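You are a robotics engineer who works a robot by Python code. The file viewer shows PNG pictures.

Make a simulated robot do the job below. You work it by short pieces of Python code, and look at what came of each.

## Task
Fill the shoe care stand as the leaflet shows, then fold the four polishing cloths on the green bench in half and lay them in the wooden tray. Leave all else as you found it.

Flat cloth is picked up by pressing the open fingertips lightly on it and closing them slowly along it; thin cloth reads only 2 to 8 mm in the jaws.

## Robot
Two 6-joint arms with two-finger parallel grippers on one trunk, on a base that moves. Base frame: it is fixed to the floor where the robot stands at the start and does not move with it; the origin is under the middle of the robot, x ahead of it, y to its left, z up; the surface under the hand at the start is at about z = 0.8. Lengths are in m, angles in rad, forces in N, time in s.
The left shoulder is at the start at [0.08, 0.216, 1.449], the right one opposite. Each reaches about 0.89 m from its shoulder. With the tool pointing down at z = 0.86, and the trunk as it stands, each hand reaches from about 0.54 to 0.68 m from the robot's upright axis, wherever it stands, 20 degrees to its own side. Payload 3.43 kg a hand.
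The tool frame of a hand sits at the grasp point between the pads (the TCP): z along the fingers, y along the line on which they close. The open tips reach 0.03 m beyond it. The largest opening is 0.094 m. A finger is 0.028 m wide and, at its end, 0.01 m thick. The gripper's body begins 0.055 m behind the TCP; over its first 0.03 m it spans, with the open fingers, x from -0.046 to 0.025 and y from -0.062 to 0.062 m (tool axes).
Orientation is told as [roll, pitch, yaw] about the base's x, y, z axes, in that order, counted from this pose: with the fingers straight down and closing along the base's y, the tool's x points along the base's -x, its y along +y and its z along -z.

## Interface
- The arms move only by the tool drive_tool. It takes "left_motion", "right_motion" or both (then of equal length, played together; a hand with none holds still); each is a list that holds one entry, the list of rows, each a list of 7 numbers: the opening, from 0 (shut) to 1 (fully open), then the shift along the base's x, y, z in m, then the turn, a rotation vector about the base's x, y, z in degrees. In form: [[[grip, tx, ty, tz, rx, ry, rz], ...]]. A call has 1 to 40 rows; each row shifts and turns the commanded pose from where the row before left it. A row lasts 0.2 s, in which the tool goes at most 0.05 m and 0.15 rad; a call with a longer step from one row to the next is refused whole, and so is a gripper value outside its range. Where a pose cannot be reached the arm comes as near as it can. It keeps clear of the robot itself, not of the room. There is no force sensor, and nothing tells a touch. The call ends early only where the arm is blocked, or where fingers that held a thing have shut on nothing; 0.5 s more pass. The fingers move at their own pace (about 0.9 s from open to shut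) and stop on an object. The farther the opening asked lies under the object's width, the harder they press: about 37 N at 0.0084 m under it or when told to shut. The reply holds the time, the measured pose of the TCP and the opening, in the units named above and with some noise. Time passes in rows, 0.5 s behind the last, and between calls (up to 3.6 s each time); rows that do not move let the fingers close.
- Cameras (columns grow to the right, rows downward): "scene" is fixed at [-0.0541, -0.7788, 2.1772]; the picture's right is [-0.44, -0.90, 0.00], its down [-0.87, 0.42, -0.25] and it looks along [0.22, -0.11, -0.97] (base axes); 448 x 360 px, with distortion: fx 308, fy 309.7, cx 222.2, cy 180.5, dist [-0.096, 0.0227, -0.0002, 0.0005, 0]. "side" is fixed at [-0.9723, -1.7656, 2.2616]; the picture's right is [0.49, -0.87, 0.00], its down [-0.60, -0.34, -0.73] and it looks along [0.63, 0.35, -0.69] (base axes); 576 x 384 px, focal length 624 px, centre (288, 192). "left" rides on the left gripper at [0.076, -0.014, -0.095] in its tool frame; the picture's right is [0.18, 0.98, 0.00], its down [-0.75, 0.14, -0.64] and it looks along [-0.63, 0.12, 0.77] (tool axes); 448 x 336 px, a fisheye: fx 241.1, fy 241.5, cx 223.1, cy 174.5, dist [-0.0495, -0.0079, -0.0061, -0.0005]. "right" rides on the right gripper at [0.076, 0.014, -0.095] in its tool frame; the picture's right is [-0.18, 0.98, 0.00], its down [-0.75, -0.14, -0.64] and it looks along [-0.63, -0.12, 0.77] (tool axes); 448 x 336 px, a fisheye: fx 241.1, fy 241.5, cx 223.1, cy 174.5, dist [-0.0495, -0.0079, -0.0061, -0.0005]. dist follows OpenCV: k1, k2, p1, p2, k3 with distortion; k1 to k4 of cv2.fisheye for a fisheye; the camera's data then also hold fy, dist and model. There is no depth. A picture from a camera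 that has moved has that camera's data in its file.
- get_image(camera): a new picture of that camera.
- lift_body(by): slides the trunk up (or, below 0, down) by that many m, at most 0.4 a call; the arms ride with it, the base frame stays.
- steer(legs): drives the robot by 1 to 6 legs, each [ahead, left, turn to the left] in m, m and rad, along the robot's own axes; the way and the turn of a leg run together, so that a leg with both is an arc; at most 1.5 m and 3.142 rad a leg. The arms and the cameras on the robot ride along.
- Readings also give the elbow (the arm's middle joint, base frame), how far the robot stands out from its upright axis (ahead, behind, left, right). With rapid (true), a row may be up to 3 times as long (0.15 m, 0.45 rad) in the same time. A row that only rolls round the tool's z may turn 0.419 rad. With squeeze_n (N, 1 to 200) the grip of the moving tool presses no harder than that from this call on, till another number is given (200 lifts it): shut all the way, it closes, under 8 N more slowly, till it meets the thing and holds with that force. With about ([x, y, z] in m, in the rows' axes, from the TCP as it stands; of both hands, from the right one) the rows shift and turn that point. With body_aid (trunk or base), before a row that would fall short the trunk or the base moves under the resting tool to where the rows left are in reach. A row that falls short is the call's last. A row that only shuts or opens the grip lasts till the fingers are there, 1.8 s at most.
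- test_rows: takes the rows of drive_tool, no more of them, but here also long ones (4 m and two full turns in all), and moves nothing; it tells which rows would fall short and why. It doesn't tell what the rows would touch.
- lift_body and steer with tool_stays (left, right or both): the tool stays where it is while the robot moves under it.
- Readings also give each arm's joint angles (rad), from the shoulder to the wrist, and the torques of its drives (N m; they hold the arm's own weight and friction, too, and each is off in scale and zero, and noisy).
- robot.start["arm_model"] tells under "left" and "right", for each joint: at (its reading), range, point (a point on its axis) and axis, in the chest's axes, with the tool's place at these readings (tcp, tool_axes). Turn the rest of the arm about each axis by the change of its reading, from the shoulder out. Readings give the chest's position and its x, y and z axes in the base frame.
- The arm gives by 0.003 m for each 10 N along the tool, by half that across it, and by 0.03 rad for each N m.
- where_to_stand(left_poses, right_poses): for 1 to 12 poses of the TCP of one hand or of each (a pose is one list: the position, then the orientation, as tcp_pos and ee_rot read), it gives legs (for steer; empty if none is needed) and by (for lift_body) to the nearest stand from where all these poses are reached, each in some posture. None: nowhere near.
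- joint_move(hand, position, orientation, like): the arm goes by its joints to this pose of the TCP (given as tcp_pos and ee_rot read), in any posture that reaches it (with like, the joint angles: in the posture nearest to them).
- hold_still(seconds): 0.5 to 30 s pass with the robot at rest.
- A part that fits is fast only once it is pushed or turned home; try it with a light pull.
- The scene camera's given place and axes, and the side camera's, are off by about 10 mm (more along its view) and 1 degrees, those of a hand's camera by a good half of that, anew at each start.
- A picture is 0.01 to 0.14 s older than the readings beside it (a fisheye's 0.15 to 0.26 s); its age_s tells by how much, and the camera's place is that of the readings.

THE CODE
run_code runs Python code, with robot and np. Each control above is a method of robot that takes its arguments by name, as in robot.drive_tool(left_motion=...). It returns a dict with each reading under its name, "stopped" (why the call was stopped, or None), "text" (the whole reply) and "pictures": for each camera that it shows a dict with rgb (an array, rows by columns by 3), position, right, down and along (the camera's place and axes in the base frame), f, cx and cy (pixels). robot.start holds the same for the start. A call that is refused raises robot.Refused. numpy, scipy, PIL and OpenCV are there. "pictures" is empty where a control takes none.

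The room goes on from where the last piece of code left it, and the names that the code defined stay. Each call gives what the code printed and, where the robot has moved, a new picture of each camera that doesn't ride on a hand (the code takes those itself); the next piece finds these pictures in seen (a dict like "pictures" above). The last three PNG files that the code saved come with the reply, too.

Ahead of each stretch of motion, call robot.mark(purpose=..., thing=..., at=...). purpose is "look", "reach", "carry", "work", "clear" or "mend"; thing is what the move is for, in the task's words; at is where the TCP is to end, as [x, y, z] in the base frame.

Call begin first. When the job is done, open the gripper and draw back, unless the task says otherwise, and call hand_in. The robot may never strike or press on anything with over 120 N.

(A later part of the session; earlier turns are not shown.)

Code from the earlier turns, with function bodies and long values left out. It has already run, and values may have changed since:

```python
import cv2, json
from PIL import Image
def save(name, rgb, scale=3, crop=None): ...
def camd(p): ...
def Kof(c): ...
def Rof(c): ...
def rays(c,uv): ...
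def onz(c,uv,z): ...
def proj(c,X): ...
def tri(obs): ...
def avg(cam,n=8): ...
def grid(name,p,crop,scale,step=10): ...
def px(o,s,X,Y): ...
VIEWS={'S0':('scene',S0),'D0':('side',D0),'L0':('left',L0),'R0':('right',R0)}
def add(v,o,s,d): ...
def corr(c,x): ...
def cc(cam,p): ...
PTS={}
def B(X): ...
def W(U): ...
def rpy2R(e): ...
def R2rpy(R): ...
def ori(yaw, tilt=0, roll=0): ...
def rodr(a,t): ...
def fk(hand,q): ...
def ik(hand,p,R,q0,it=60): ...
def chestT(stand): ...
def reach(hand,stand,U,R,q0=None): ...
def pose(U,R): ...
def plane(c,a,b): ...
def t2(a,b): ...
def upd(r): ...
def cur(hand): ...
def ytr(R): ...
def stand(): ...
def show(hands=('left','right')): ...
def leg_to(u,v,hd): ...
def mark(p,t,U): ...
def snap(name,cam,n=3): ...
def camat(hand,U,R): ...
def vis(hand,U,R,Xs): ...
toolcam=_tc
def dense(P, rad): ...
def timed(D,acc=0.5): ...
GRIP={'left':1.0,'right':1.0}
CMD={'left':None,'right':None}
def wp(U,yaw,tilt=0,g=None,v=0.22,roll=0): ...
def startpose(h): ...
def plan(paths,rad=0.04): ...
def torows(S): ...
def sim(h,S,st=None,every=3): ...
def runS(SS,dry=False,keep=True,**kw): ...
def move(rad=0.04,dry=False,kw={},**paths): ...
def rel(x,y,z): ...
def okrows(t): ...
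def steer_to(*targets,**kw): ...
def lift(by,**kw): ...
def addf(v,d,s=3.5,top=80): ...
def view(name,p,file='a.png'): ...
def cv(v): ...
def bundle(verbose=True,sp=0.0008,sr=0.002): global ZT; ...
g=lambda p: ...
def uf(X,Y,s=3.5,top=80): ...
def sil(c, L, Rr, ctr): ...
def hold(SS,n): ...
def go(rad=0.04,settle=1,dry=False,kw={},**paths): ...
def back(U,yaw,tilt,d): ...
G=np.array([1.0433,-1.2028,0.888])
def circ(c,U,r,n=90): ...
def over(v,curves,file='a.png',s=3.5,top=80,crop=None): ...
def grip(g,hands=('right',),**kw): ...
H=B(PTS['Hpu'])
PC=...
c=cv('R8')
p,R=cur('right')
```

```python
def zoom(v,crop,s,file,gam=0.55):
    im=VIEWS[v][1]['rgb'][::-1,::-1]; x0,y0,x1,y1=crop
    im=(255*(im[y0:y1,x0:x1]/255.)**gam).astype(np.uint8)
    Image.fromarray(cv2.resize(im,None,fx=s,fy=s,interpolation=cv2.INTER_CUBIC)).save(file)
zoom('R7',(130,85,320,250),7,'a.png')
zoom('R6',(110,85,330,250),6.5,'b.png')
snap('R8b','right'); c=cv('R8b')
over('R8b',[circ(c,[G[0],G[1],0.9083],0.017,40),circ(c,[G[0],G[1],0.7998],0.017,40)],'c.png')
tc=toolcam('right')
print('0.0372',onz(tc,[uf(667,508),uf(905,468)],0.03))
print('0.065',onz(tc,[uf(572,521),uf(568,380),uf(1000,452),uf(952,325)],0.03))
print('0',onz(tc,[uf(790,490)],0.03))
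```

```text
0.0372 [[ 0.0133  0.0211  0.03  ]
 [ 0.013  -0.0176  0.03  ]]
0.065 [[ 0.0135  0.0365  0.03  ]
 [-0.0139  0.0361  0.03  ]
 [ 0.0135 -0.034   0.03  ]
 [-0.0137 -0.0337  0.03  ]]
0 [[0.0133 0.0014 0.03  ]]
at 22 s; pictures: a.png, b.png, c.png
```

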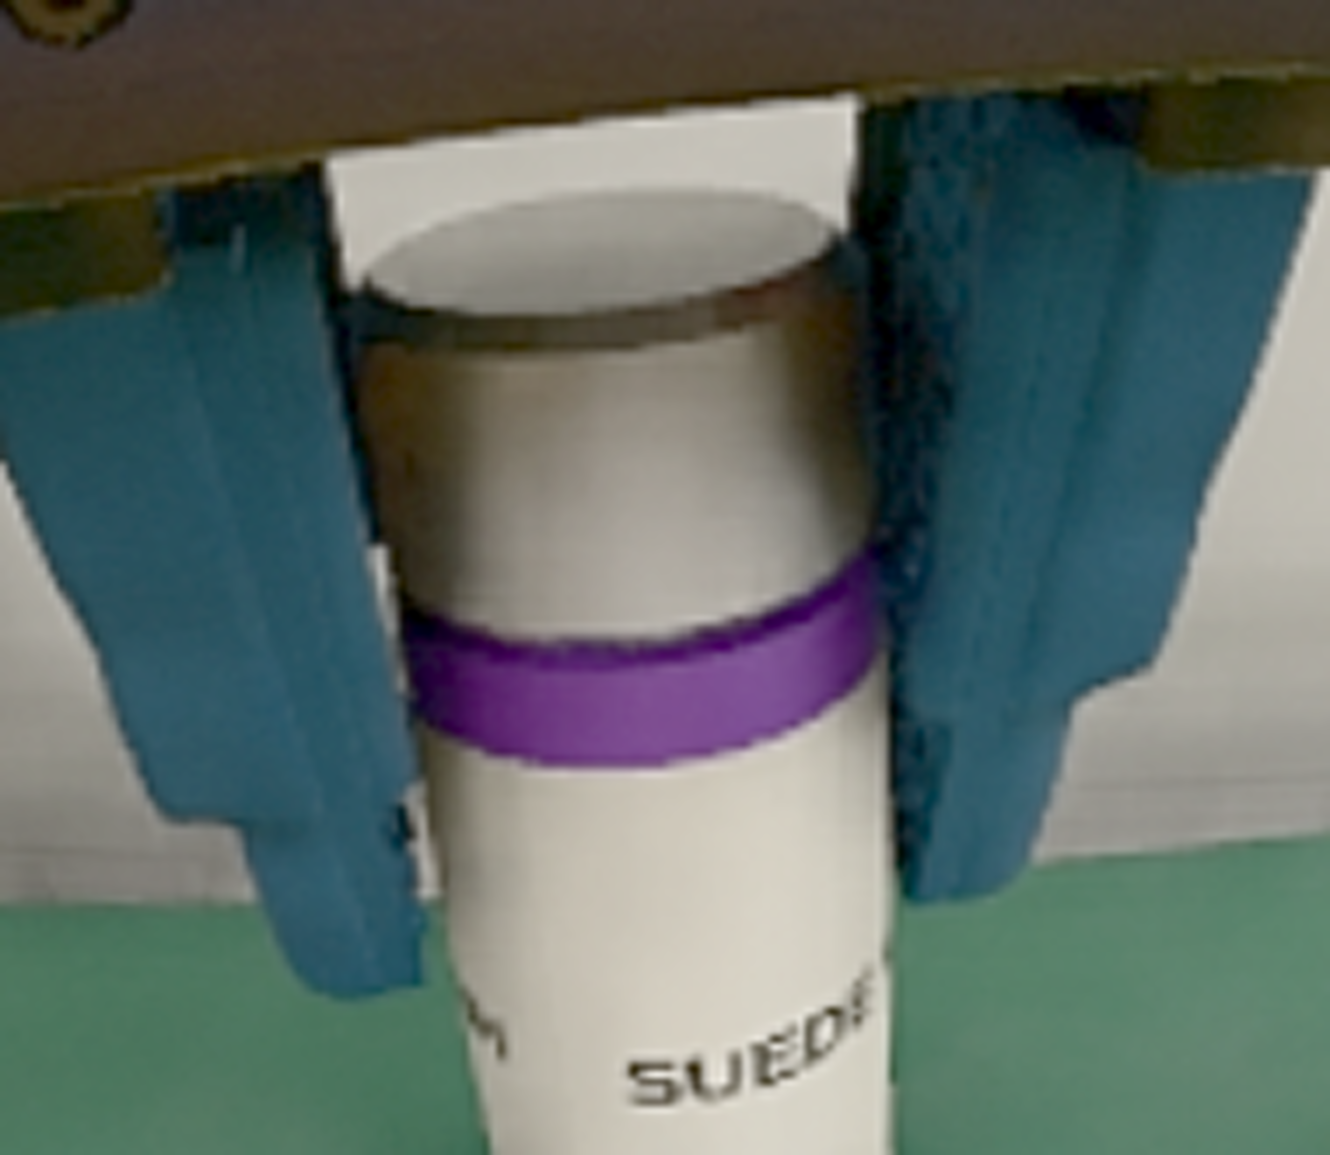

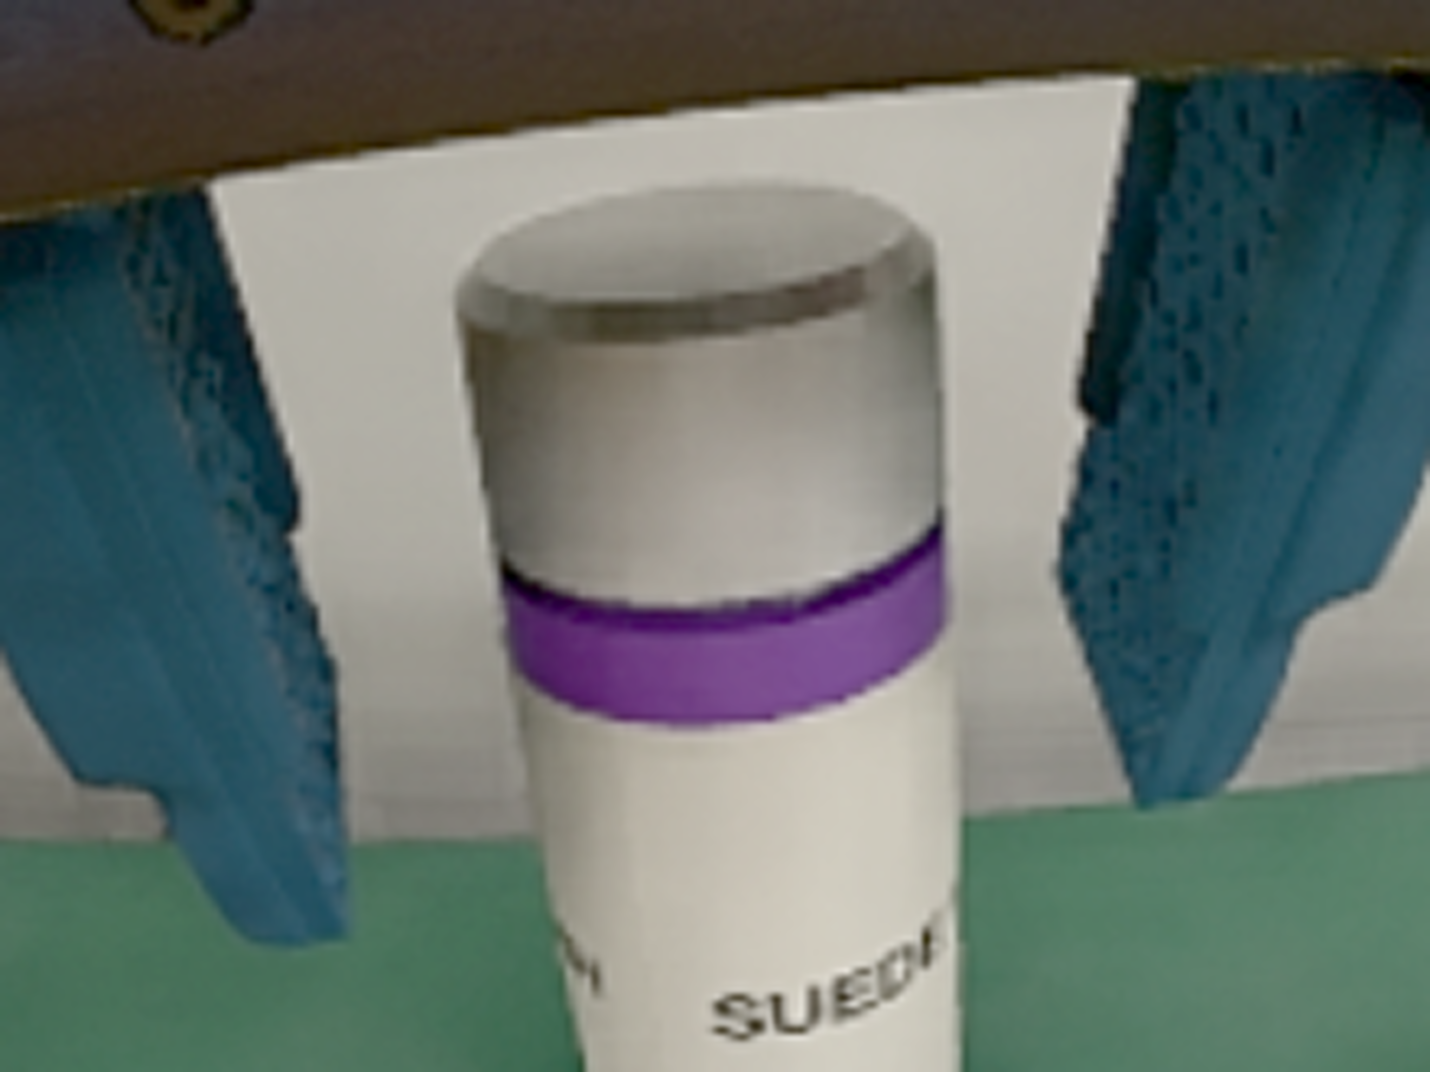

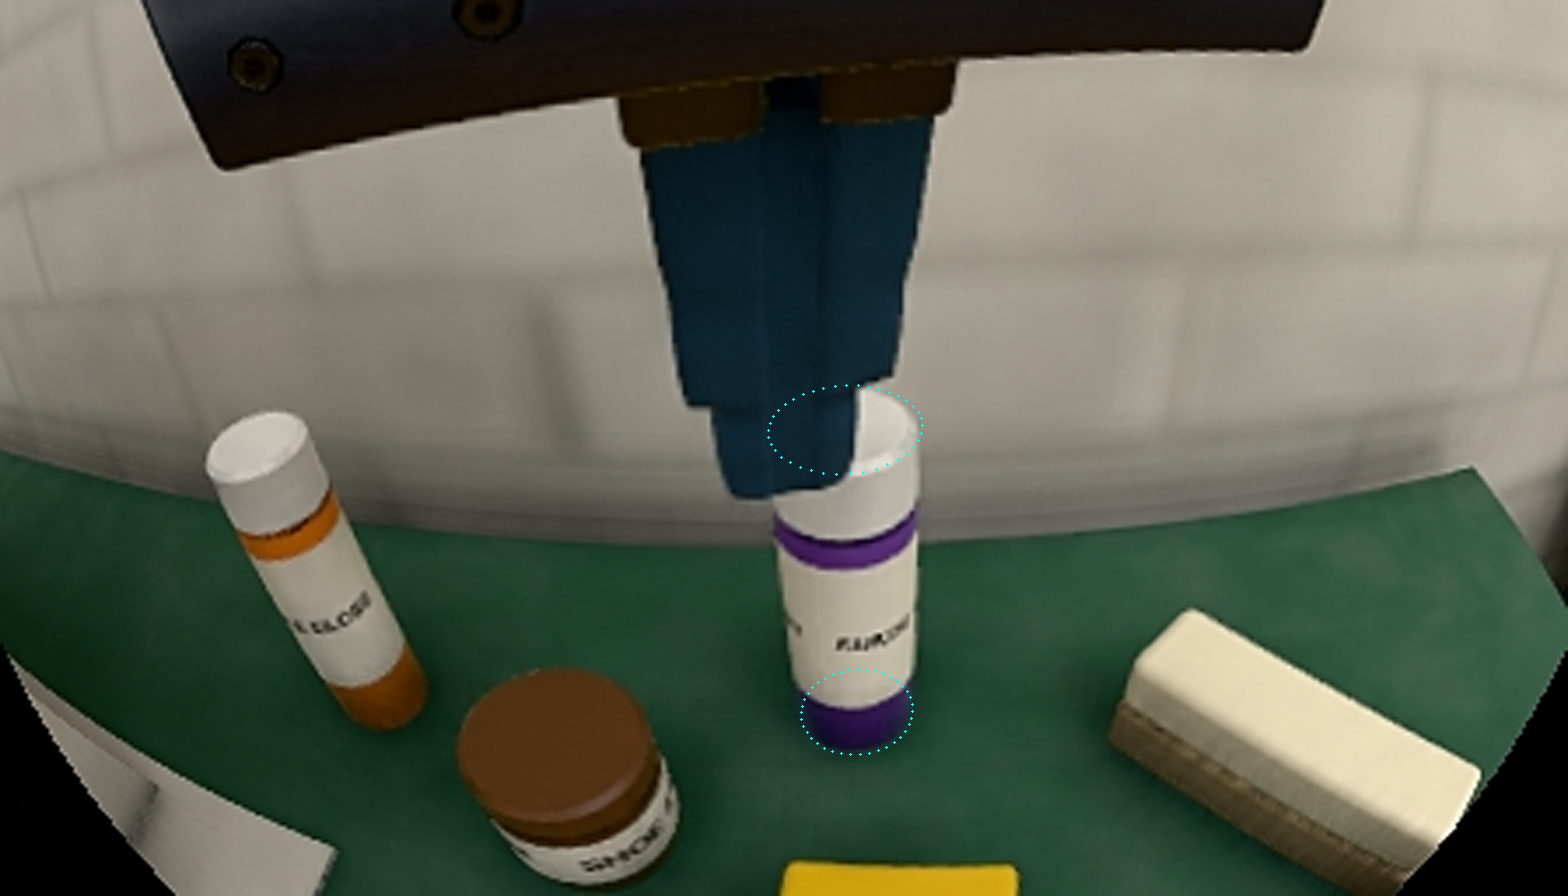

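```python
G=np.array([1.0433,-1.2026,0.879])
mark('mend','purple bottle',G)
GRIP['right']=0.75
SS=plan(dict(right=[wp([1.012,-1.2075,0.955],10,25,0.75,0.035),wp(G,10,25,0.75,0.10)]),0.02)
SS={h:np.vstack([S[:1],S[:1],S]) for h,S in SS.items()}
runS(hold(SS,1)); show(['right'])
r=upd(robot.drive_tool(right_motion=[[[0,0,0,0,0,0,0]]*4])); GRIP['right']=0; show(['right'])
snap('R9','right'); zoom('R9',(130,70,320,250),6.5,'a.png')
```

```text
t 25.2 stand [ 0.2031 -1.0968 23.4499  1.3391]
  right [ 1.043  -1.2021  0.8799] [ 9.86 24.98  0.11] grip 0.0705 q [0.333, 0.775, 0.0, 0.785, 0.047, -1.126, -0.108] tq [0.63, 20.84, -0.26, 7.36, 0.0, 0.41, -0.1]
t 26.8 stand [ 0.2033 -1.0969 23.4499  1.3391]
  right [ 1.0426 -1.2027  0.8795] [ 9.86 24.81  0.11] grip 0.0372 q [0.333, 0.775, 0.0, 0.787, 0.047, -1.129, -0.108] tq [0.47, 22.2, -0.25, 7.48, 0.02, 0.55, -0.09]
at 27 s; pictures: scene, side, a.png
```

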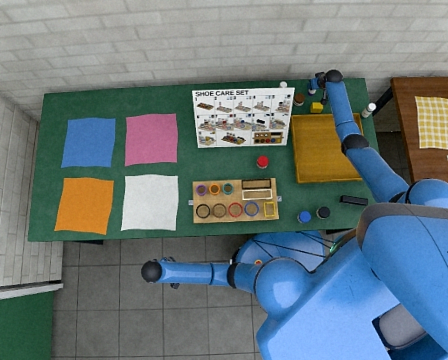

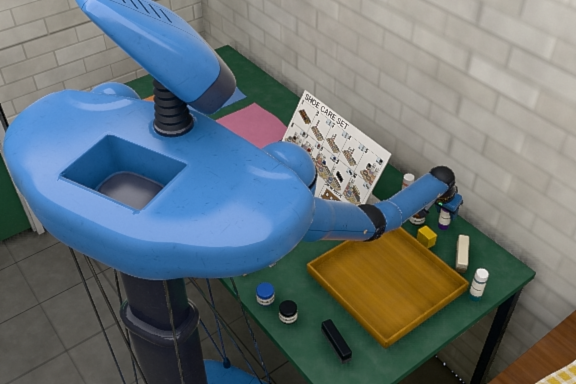

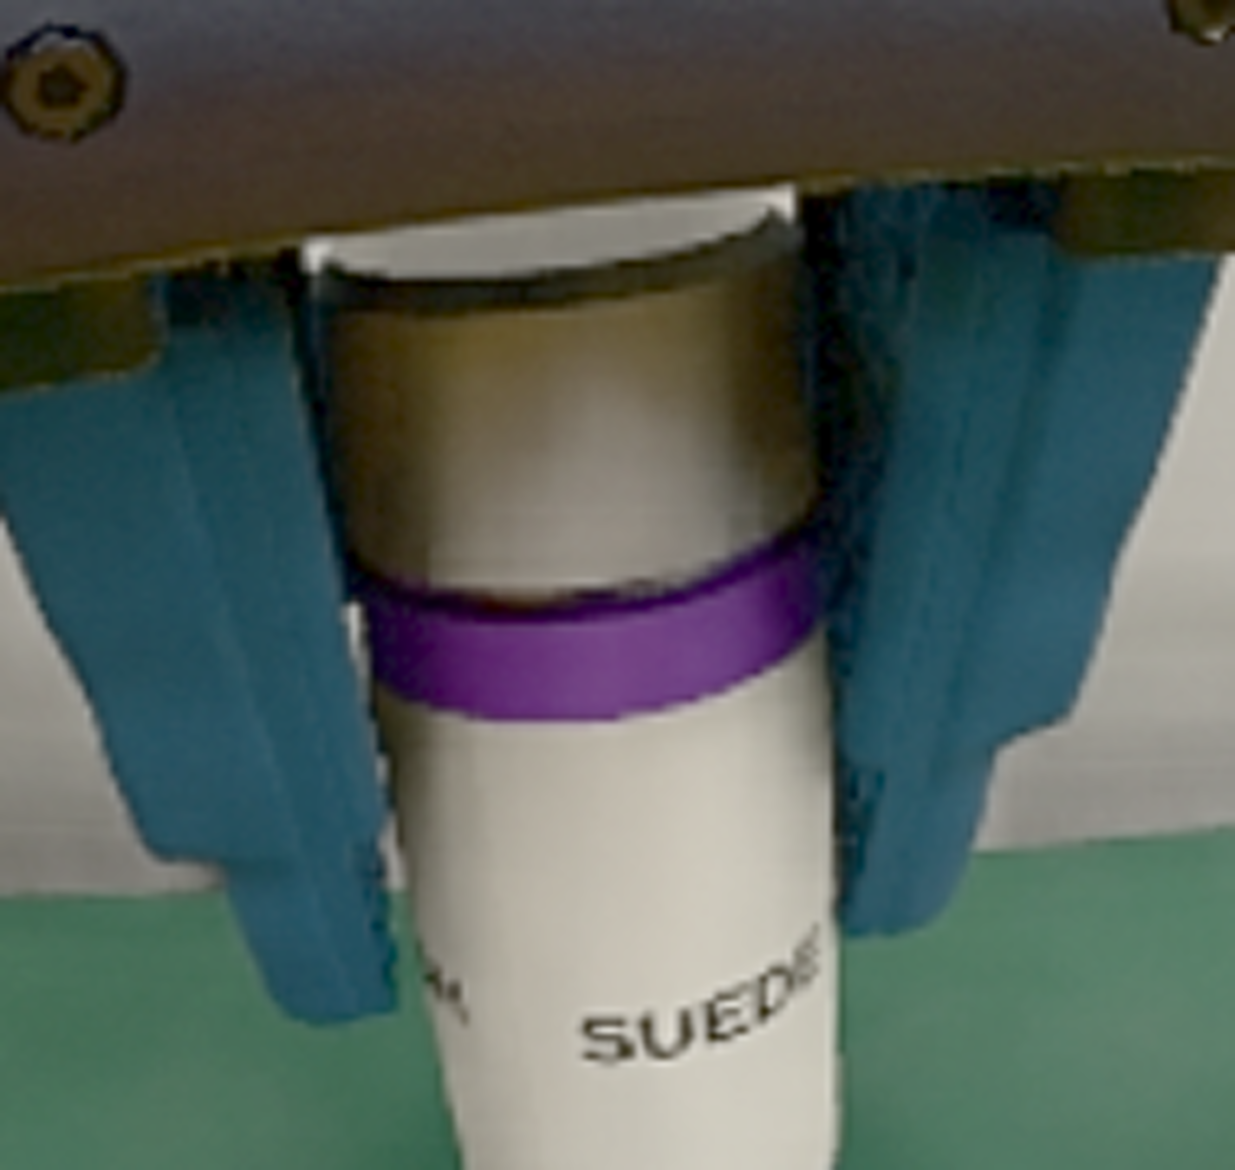

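```python
mark('carry','purple bottle',[H[0],H[1],0.89])
go(right=[wp(G+[0,0,0.022],10,25,v=0.04)])
snap('R10','right'); 
Image.fromarray(cv2.resize(np.hstack([VIEWS[v][1]['rgb'][::-1,::-1][80:,110:330] for v in ['R9','R10']]),None,fx=3.5,fy=3.5,interpolation=cv2.INTER_CUBIC)).save('a.png')
```

```text
t 27.9 stand [ 0.2034 -1.0969 23.4499  1.3391]
  right [ 1.0429 -1.2024  0.9016] [ 9.86 24.81  0.11] grip 0.0372 q [0.333, 0.766, 0.0, 0.871, 0.045, -1.206, -0.103] tq [0.43, 21.88, -0.27, 7.2, 0.02, 0.61, -0.12]
at 28 s; pictures: scene, side, a.png
```

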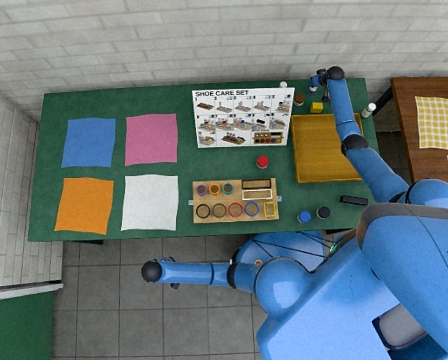

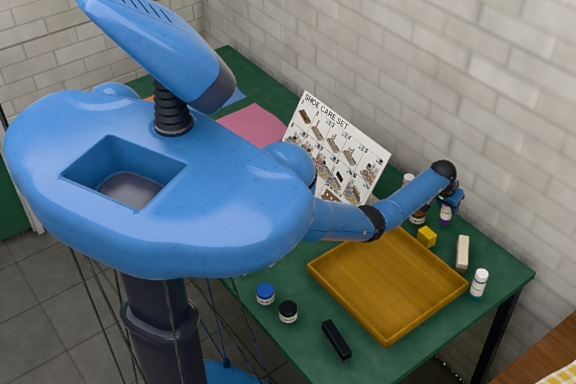

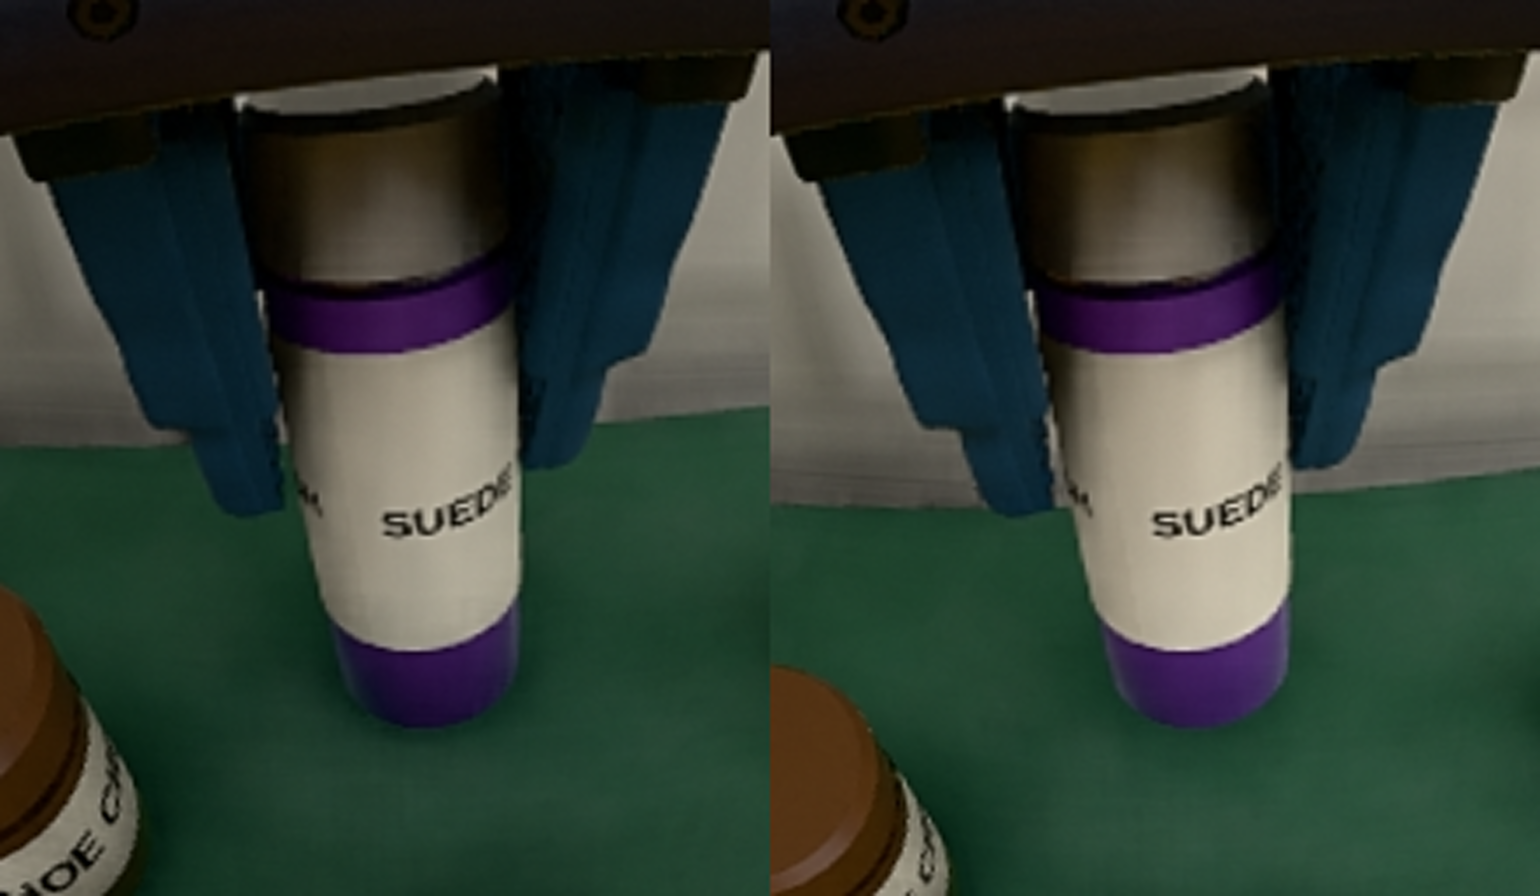

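```python
PC=[wp([1.04,-1.203,0.955],10,25,v=0.10),wp([0.72,-1.16,0.955],35,25,v=.2),wp([0.60,-0.92,0.955],68,25,v=.2),wp([H[0],H[1],0.955],80,25,v=.2),wp([H[0],H[1],0.926],80,25,v=0.06)]
go(right=PC,rad=[0.03,0.12,0.12,0.025,0],settle=2)
snap('R11','right'); c=cv('R11'); p,R=cur('right')
over('R11',[circ(c,H,0.0185,40),circ(c,H,0.024,40),circ(c,p-[0,0,0.079],0.017,20),circ(c,B(PTS['Hk']),0.0265,40),circ(c,B(PTS['Hor']),0.0185,40)])
```

```text
t 33.6 stand [ 0.2032 -1.0966 23.4499  1.3391]
  right [ 0.5663 -0.6397  0.9266] [79.87 24.92  0.11] grip 0.0372 q [-0.824, 0.665, 0.0, 1.136, 0.07, -1.372, -0.159] tq [0.6, 20.29, -0.26, 7.74, 0.02, 0.44, -0.09]
at 34 s; pictures: scene, side, a.png
```

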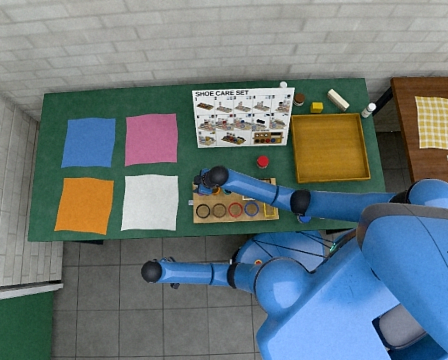

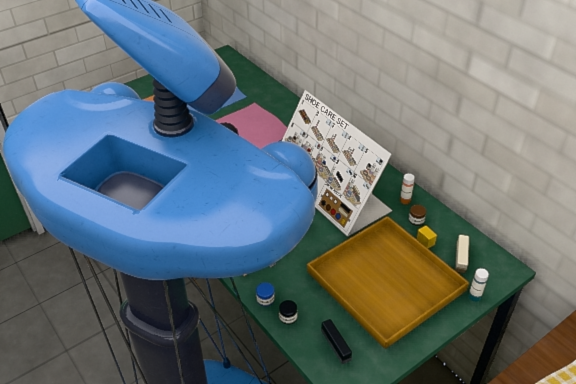

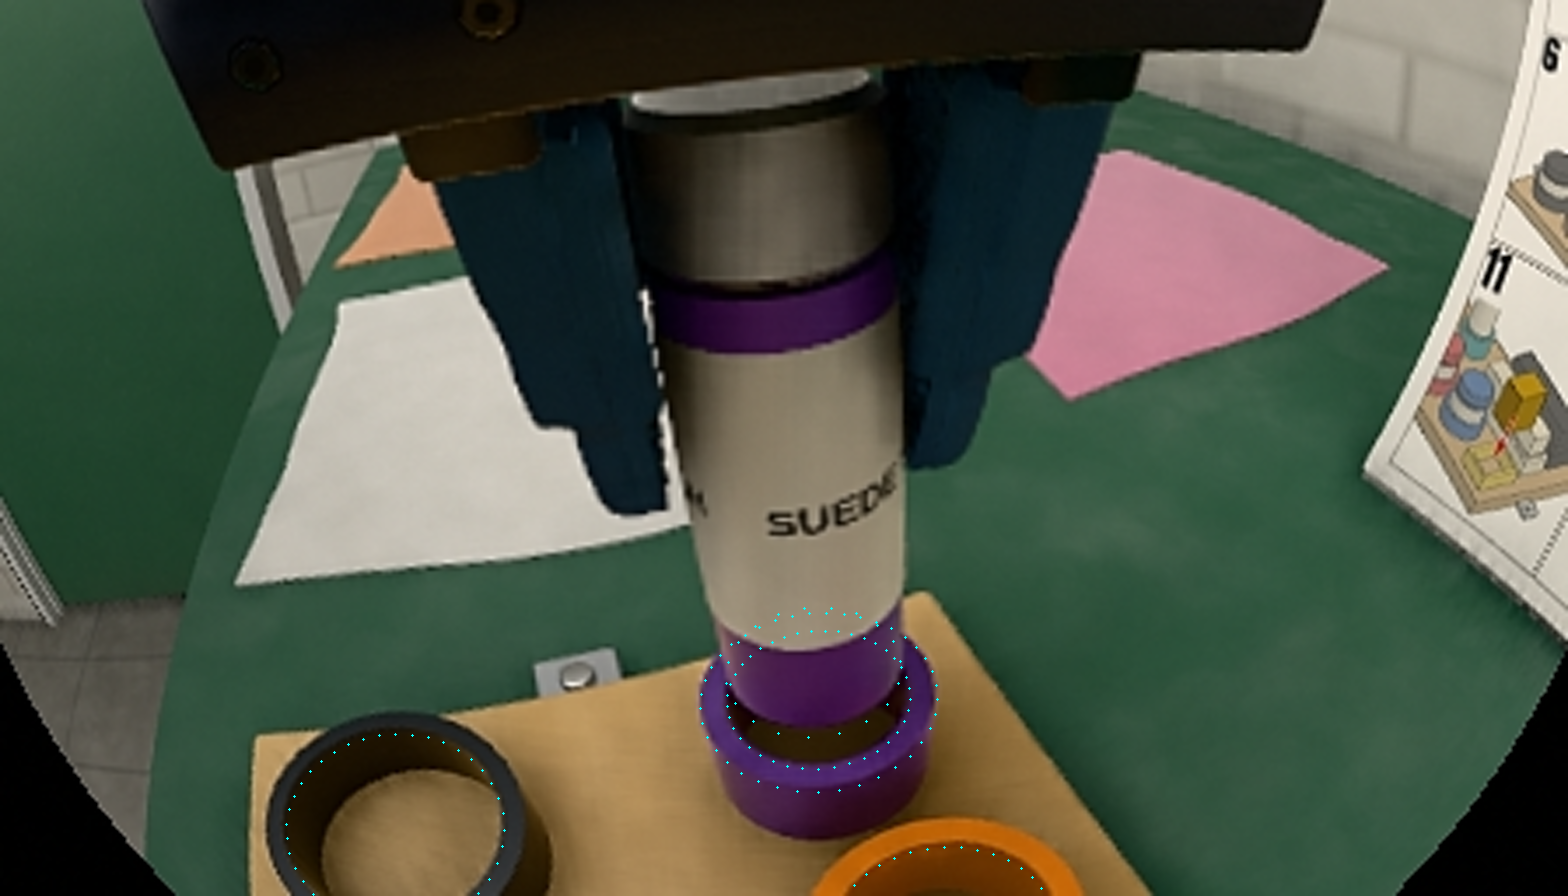

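```python
go(right=[wp([H[0],H[1]-0.0003,0.912],80,25,v=0.025),wp([H[0],H[1]-0.0003,0.8895],80,25,v=0.035)],rad=0.005)
snap('R12','right'); c=cv('R12'); p,R=cur('right')
over('R12',[circ(c,H,0.0185,40),circ(c,H,0.024,40)])
```

```text
t 35.4 stand [ 0.2022 -1.0982 23.4499  1.3394]
  right [ 0.5663 -0.6399  0.8951] [79.76 25.32  0.11] grip 0.0372 q [-0.822, 0.656, 0.0, 1.045, 0.075, -1.269, -0.168] tq [0.55, 14.4, -0.2, 4.11, 0.04, -0.19, -0.16]
at 35 s; pictures: scene, side, a.png
```

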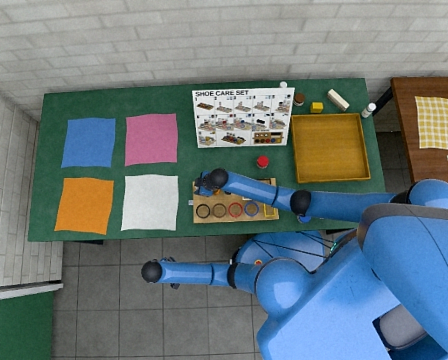

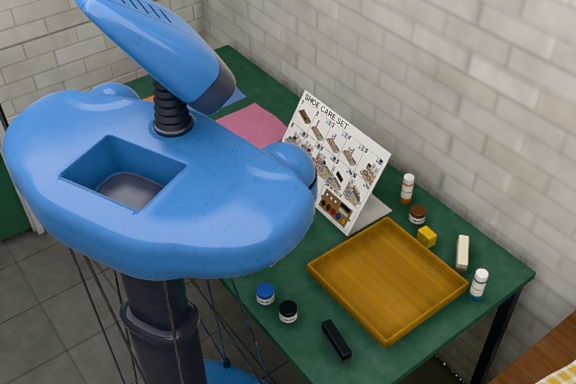

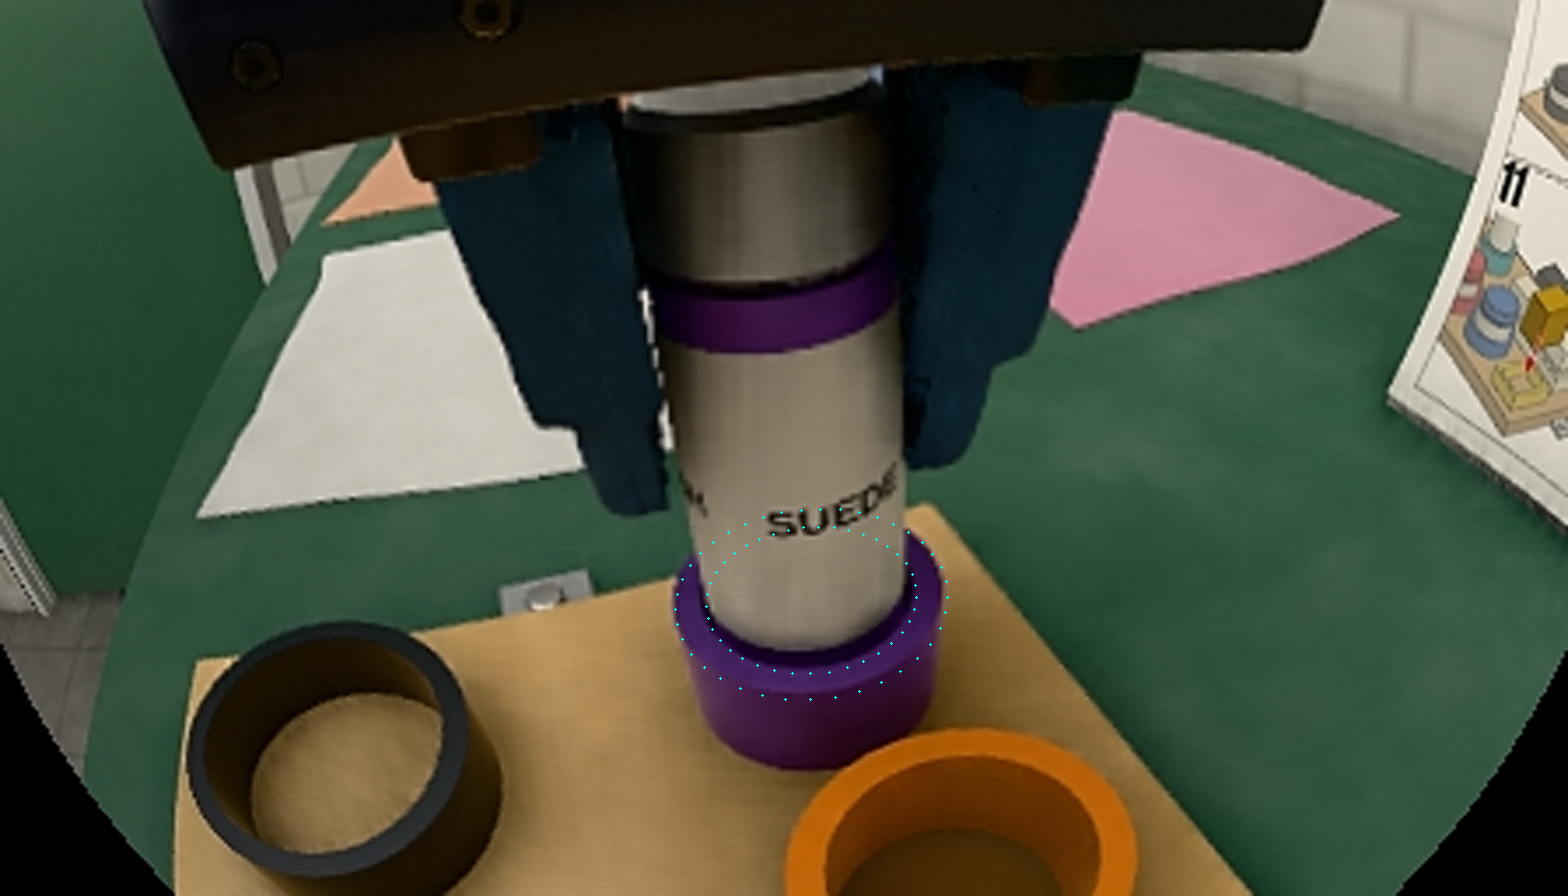

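```python
addf('R11',dict(t_wNR=(234,586),t_wNL=(339,302),t_oNR=(333,267),t_pNR=(1070,402),t_pFR=(1390,267),sNL=(253,734),sFL=(927,590),tabL=(578,674)))
addf('R12',dict(t_wNR=(196,518),t_wNL=(324,255),t_oNR=(323,224),t_pNR=(1077,330),t_pFR=(1401,215),sNL=(195,659),sFL=(931,500),tabL=(547,596)))
bundle()
for n in PTS:
    if n[0] in 'Hs' or n=='tabL': print(n,B(PTS[n]))
def ray_h(c,uv,ctr,r):
    # height at which the pixel's ray meets the near side of a vertical cylinder
    o=B(c['position']); d=B(rays(c,uv)[0]); m=o[:2]-ctr[:2]
    a=d[:2]@d[:2];b=2*m@d[:2];cq=m@m-r*r; t=(-b-np.sqrt(b*b-4*a*cq))/(2*a); return o[2]+t*d[2]
H=B(PTS['Hpu'])
print('socket foot',ray_h(cv('R12'),uf(815,769),H,0.024),ray_h(cv('R11'),uf(822,838),H,0.024),'rim',ray_h(cv('R12'),uf(808,690),H,0.024),ray_h(cv('R11'),uf(820,791),H,0.024))
print('label edge on bench',ray_h(cv('R6'),uf(805,682),G,0.0172),'in socket',ray_h(cv('R12'),uf(795,651),H,0.0172))
print('band edge on bench',ray_h(cv('R6'),uf(765,409),G,0.0172),'in socket',ray_h(cv('R12'),uf(760,353),H,0.0172))
zoom('L1',(350,200,448,336),9,'a.png',0.8)
```

```text
S0 52 rms 0.14  []
D0 47 rms 0.16  []
L0 4 rms 0.24 [-0.2  0.4 -0.3  0.1 -0.5 -0.1] []
R0 10 rms 0.22 [-0.  -0.1 -0.2 -0.5  1.4  1. ] []
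R1 15 rms 0.25 [ 0.2 -1.7 -0.3 -0.2  1.7 -1.4] []
L1 10 rms 0.28 [ 0.3 -0.1  0.1  0.5  0.5 -0.2] []
R2 8 rms 0.39 [ 0.5 -0.3  0.3  1.9 -0.2  0.3] []
R3 12 rms 0.38 [ 0.2  2.8  0.7  0.9 -4.1 -0.7] []
R4 3 rms 0.18 [-0.1  0.4  0.8  1.  -0.4  0.1] []
R5 8 rms 0.21 [-0.5 -0.6 -0.  -0.4  0.8  0.6] []
R11 8 rms 0.16 [-0.2 -0.1 -0.3  0.3 -0.7  0.1] []
R12 8 rms 0.23 [-0.   0.2 -0.6 -2.4  0.1  0.5] []
{'scene': [-0.3, -5.3, -6.5, 4.0, 6.8, -10.1], 'side': [-3.7, -2.1, 3.8, 1.6, 0.3, -6.1], 'left': [2.2, 0.6, 7.3, 7.9, -0.1, -3.4], 'right': [-0.7, 0.8, 5.7, 8.6, -5.7, 5.6]} ZT 0.8002 +- 0.0018 sd right [0.9 1.5 1.1 2.2 1.6 1.2] cost 83.7
sFL [ 0.6107 -0.6007  0.8136]
sFR [ 0.6098 -0.9815  0.814 ]
sNL [ 0.4209 -0.6009  0.8144]
sNR [ 0.4214 -0.9823  0.8115]
tabL [ 0.5162 -0.5876  0.8046]
Hb [ 0.4712 -0.8602  0.8315]
Hbr [ 0.4706 -0.7173  0.833 ]
Hk [ 0.4709 -0.6455  0.8316]
Hor [ 0.5657 -0.7005  0.8387]
Hpu [ 0.567  -0.6397  0.8383]
Hr [ 0.4701 -0.7887  0.8333]
Hte [ 0.5662 -0.76    0.8371]
spFL [ 0.9677 -1.1905  0.8438]
spFR [ 0.9664 -1.2399  0.8414]
spNL [ 0.9357 -1.1887  0.8437]
spNR [ 0.934  -1.238   0.8427]
socket foot 0.814640535648901 0.8158044189472278 rim 0.8395713129029739 0.8376288862992058
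label edge on bench 0.8256154718564378 in socket 0.84124671107839
band edge on bench 0.8809462518581787 in socket 0.8961580515899107
at 35 s; pictures: a.png
```

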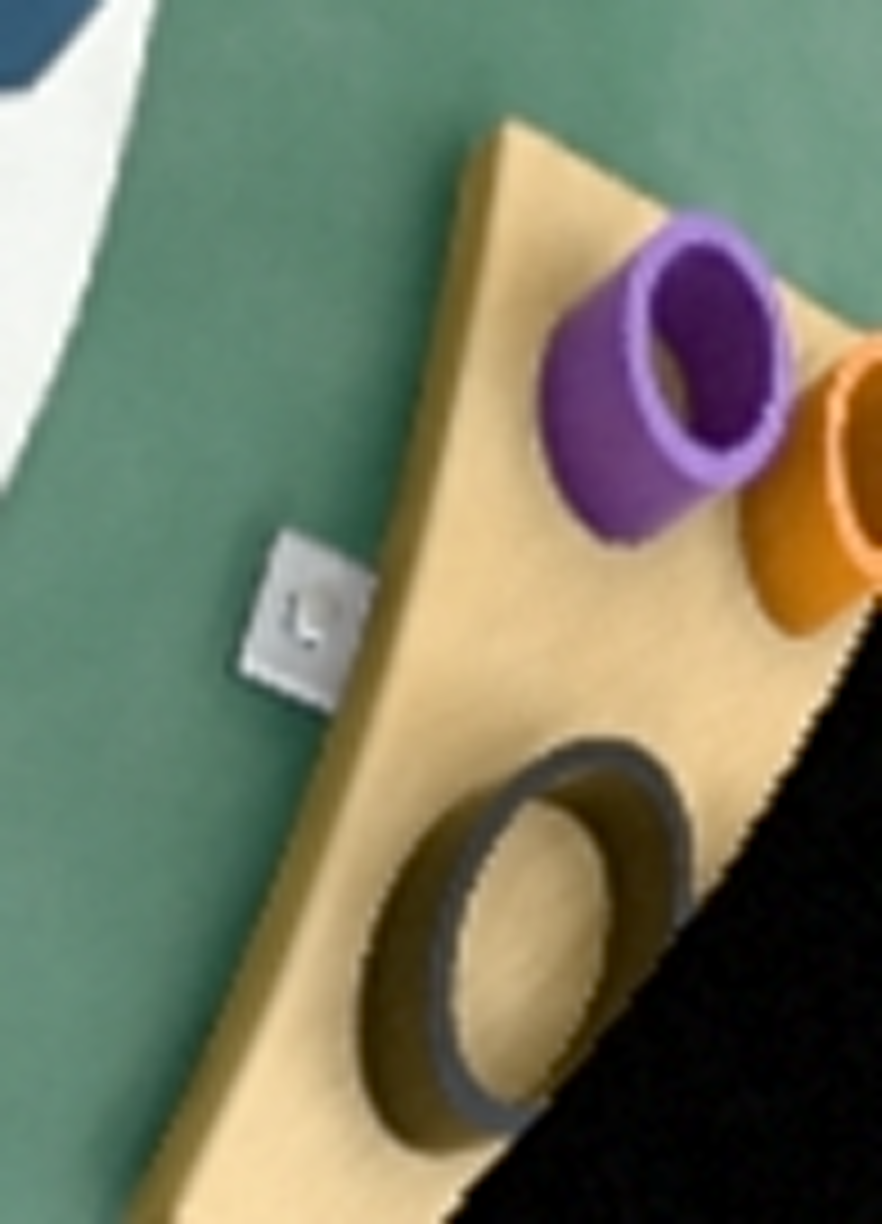

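```python
mark('work','purple bottle',[H[0],H[1],0.899])
x=CMD['right']
go(right=[wp([x[0],x[1],0.899],80,25,v=0.03)])
snap('R13','right')
print('label edge',ray_h(cv('R13'),uf(795,651),H,0.0172))
Image.fromarray(cv2.resize(np.hstack([VIEWS[v][1]['rgb'][::-1,::-1][160:,150:310] for v in ['R12','R13']]),None,fx=4.5,fy=4.5,interpolation=cv2.INTER_CUBIC)).save('a.png')
```

```text
t 36.3 stand [ 0.2031 -1.0966 23.4499  1.3391]
  right [ 0.5659 -0.6401  0.8996] [79.87 24.81  0.  ] grip 0.0372 q [-0.824, 0.656, 0.0, 1.066, 0.07, -1.295, -0.164] tq [0.81, 19.88, -0.22, 7.39, 0.12, 0.6, -0.14]
label edge 0.8459843793017698
at 36 s; pictures: scene, side, a.png
```

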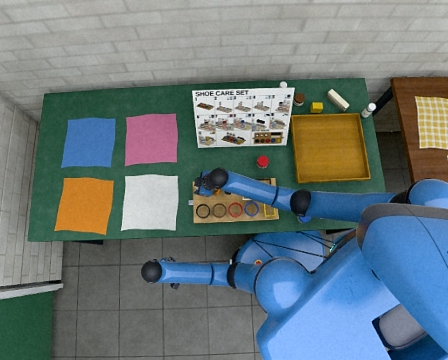

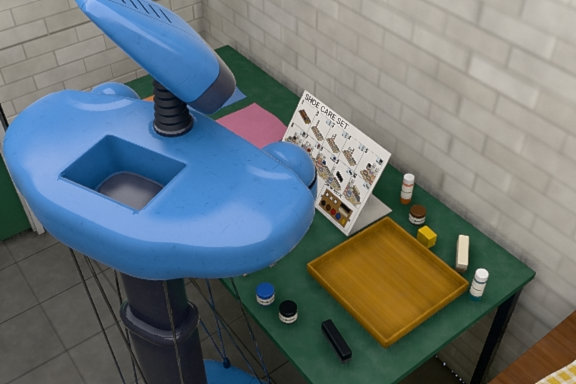

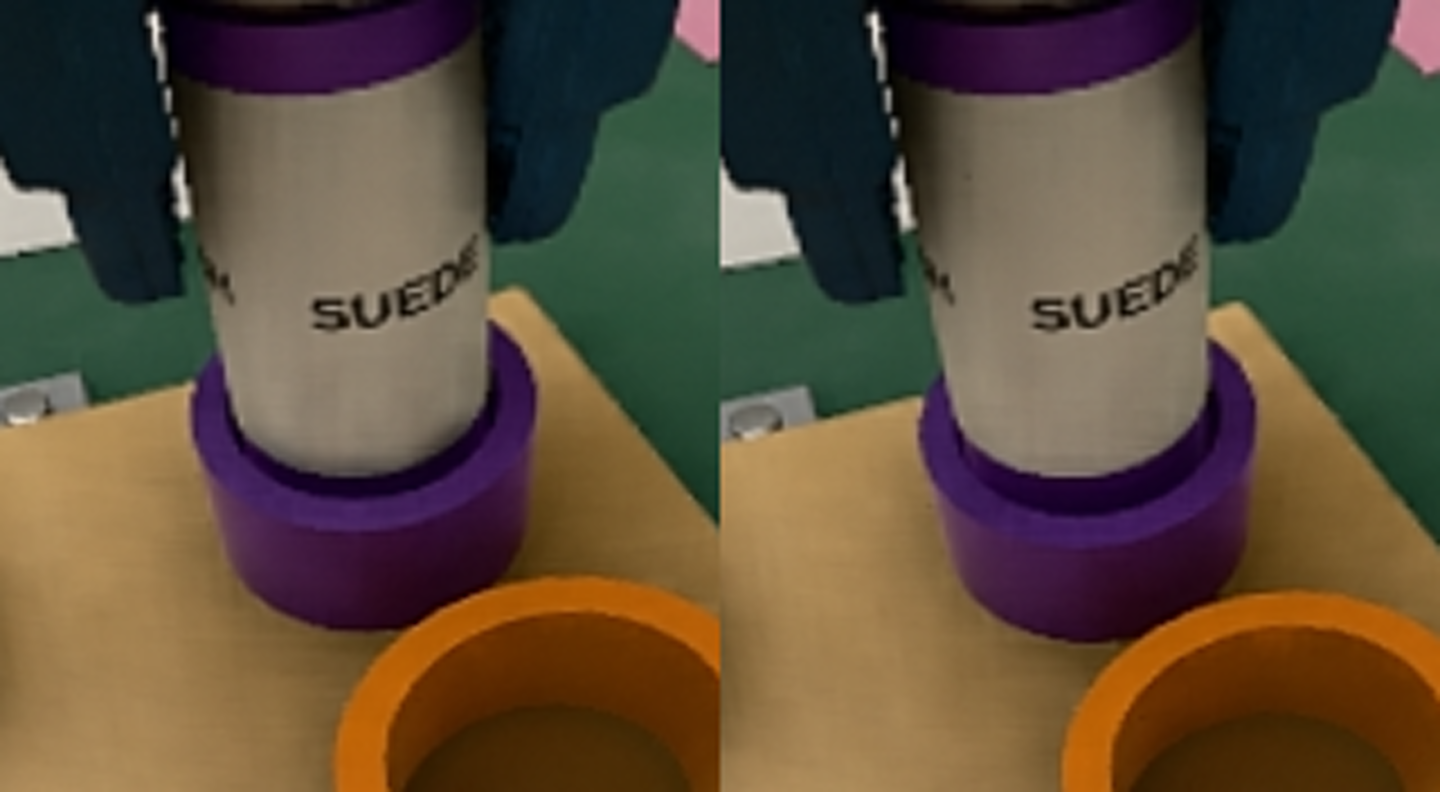

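```python
mark('work','purple bottle',[H[0],H[1],0.894])
go(right=[wp([x[0],x[1],0.880],80,25,v=0.03)])
snap('R14','right')
Image.fromarray(cv2.resize(np.hstack([VIEWS[v][1]['rgb'][::-1,::-1][160:,150:310] for v in ['R12','R14']]),None,fx=4.5,fy=4.5,interpolation=cv2.INTER_CUBIC)).save('a.png')
```

```text
t 37.4 stand [ 0.2011 -1.0996 23.4442  1.3395]
  right [ 0.5668 -0.6389  0.8951] [79.76 25.78  0.17] grip 0.0372 q [-0.82, 0.66, 0.0, 1.035, 0.079, -1.253, -0.169] tq [0.22, 6.31, -0.25, -2.02, -0.19, -0.98, -0.2]
at 37 s; pictures: scene, side, a.png
```

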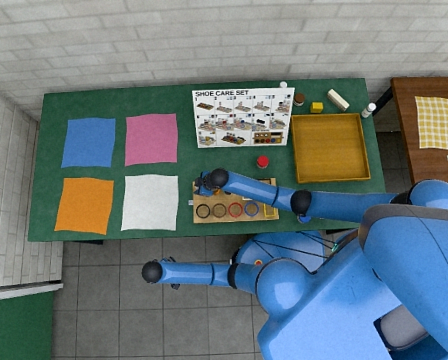

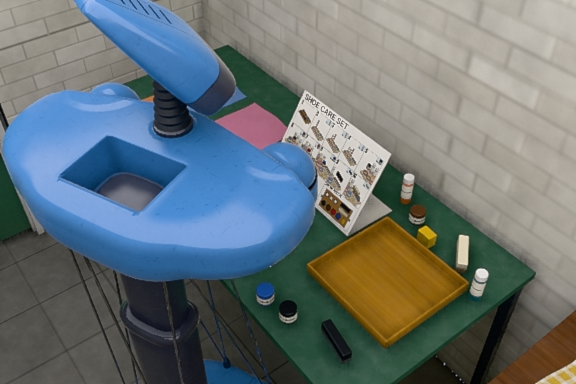

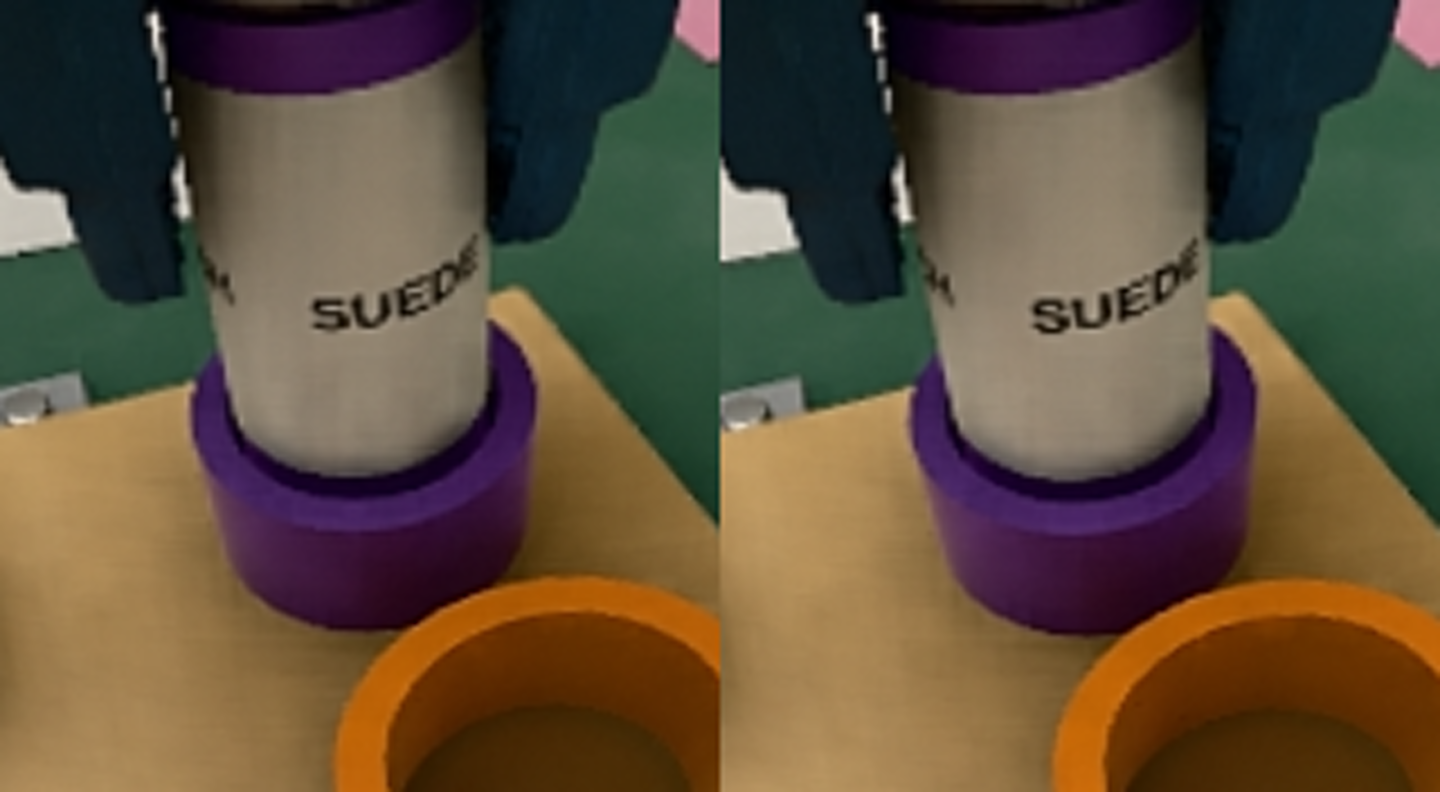

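```python
go(right=[wp([x[0],x[1],0.898],80,25,v=0.04)])
```

```text
t 38.4 stand [ 0.2031 -1.0967 23.4557  1.339 ]
  right [ 0.566  -0.6405  0.8988] [79.76 24.81  0.11] grip 0.0372 q [-0.824, 0.656, 0.0, 1.065, 0.07, -1.293, -0.164] tq [0.3, 20.02, -0.21, 7.43, 0.02, 0.61, -0.07]
at 38 s; pictures: scene, side
```

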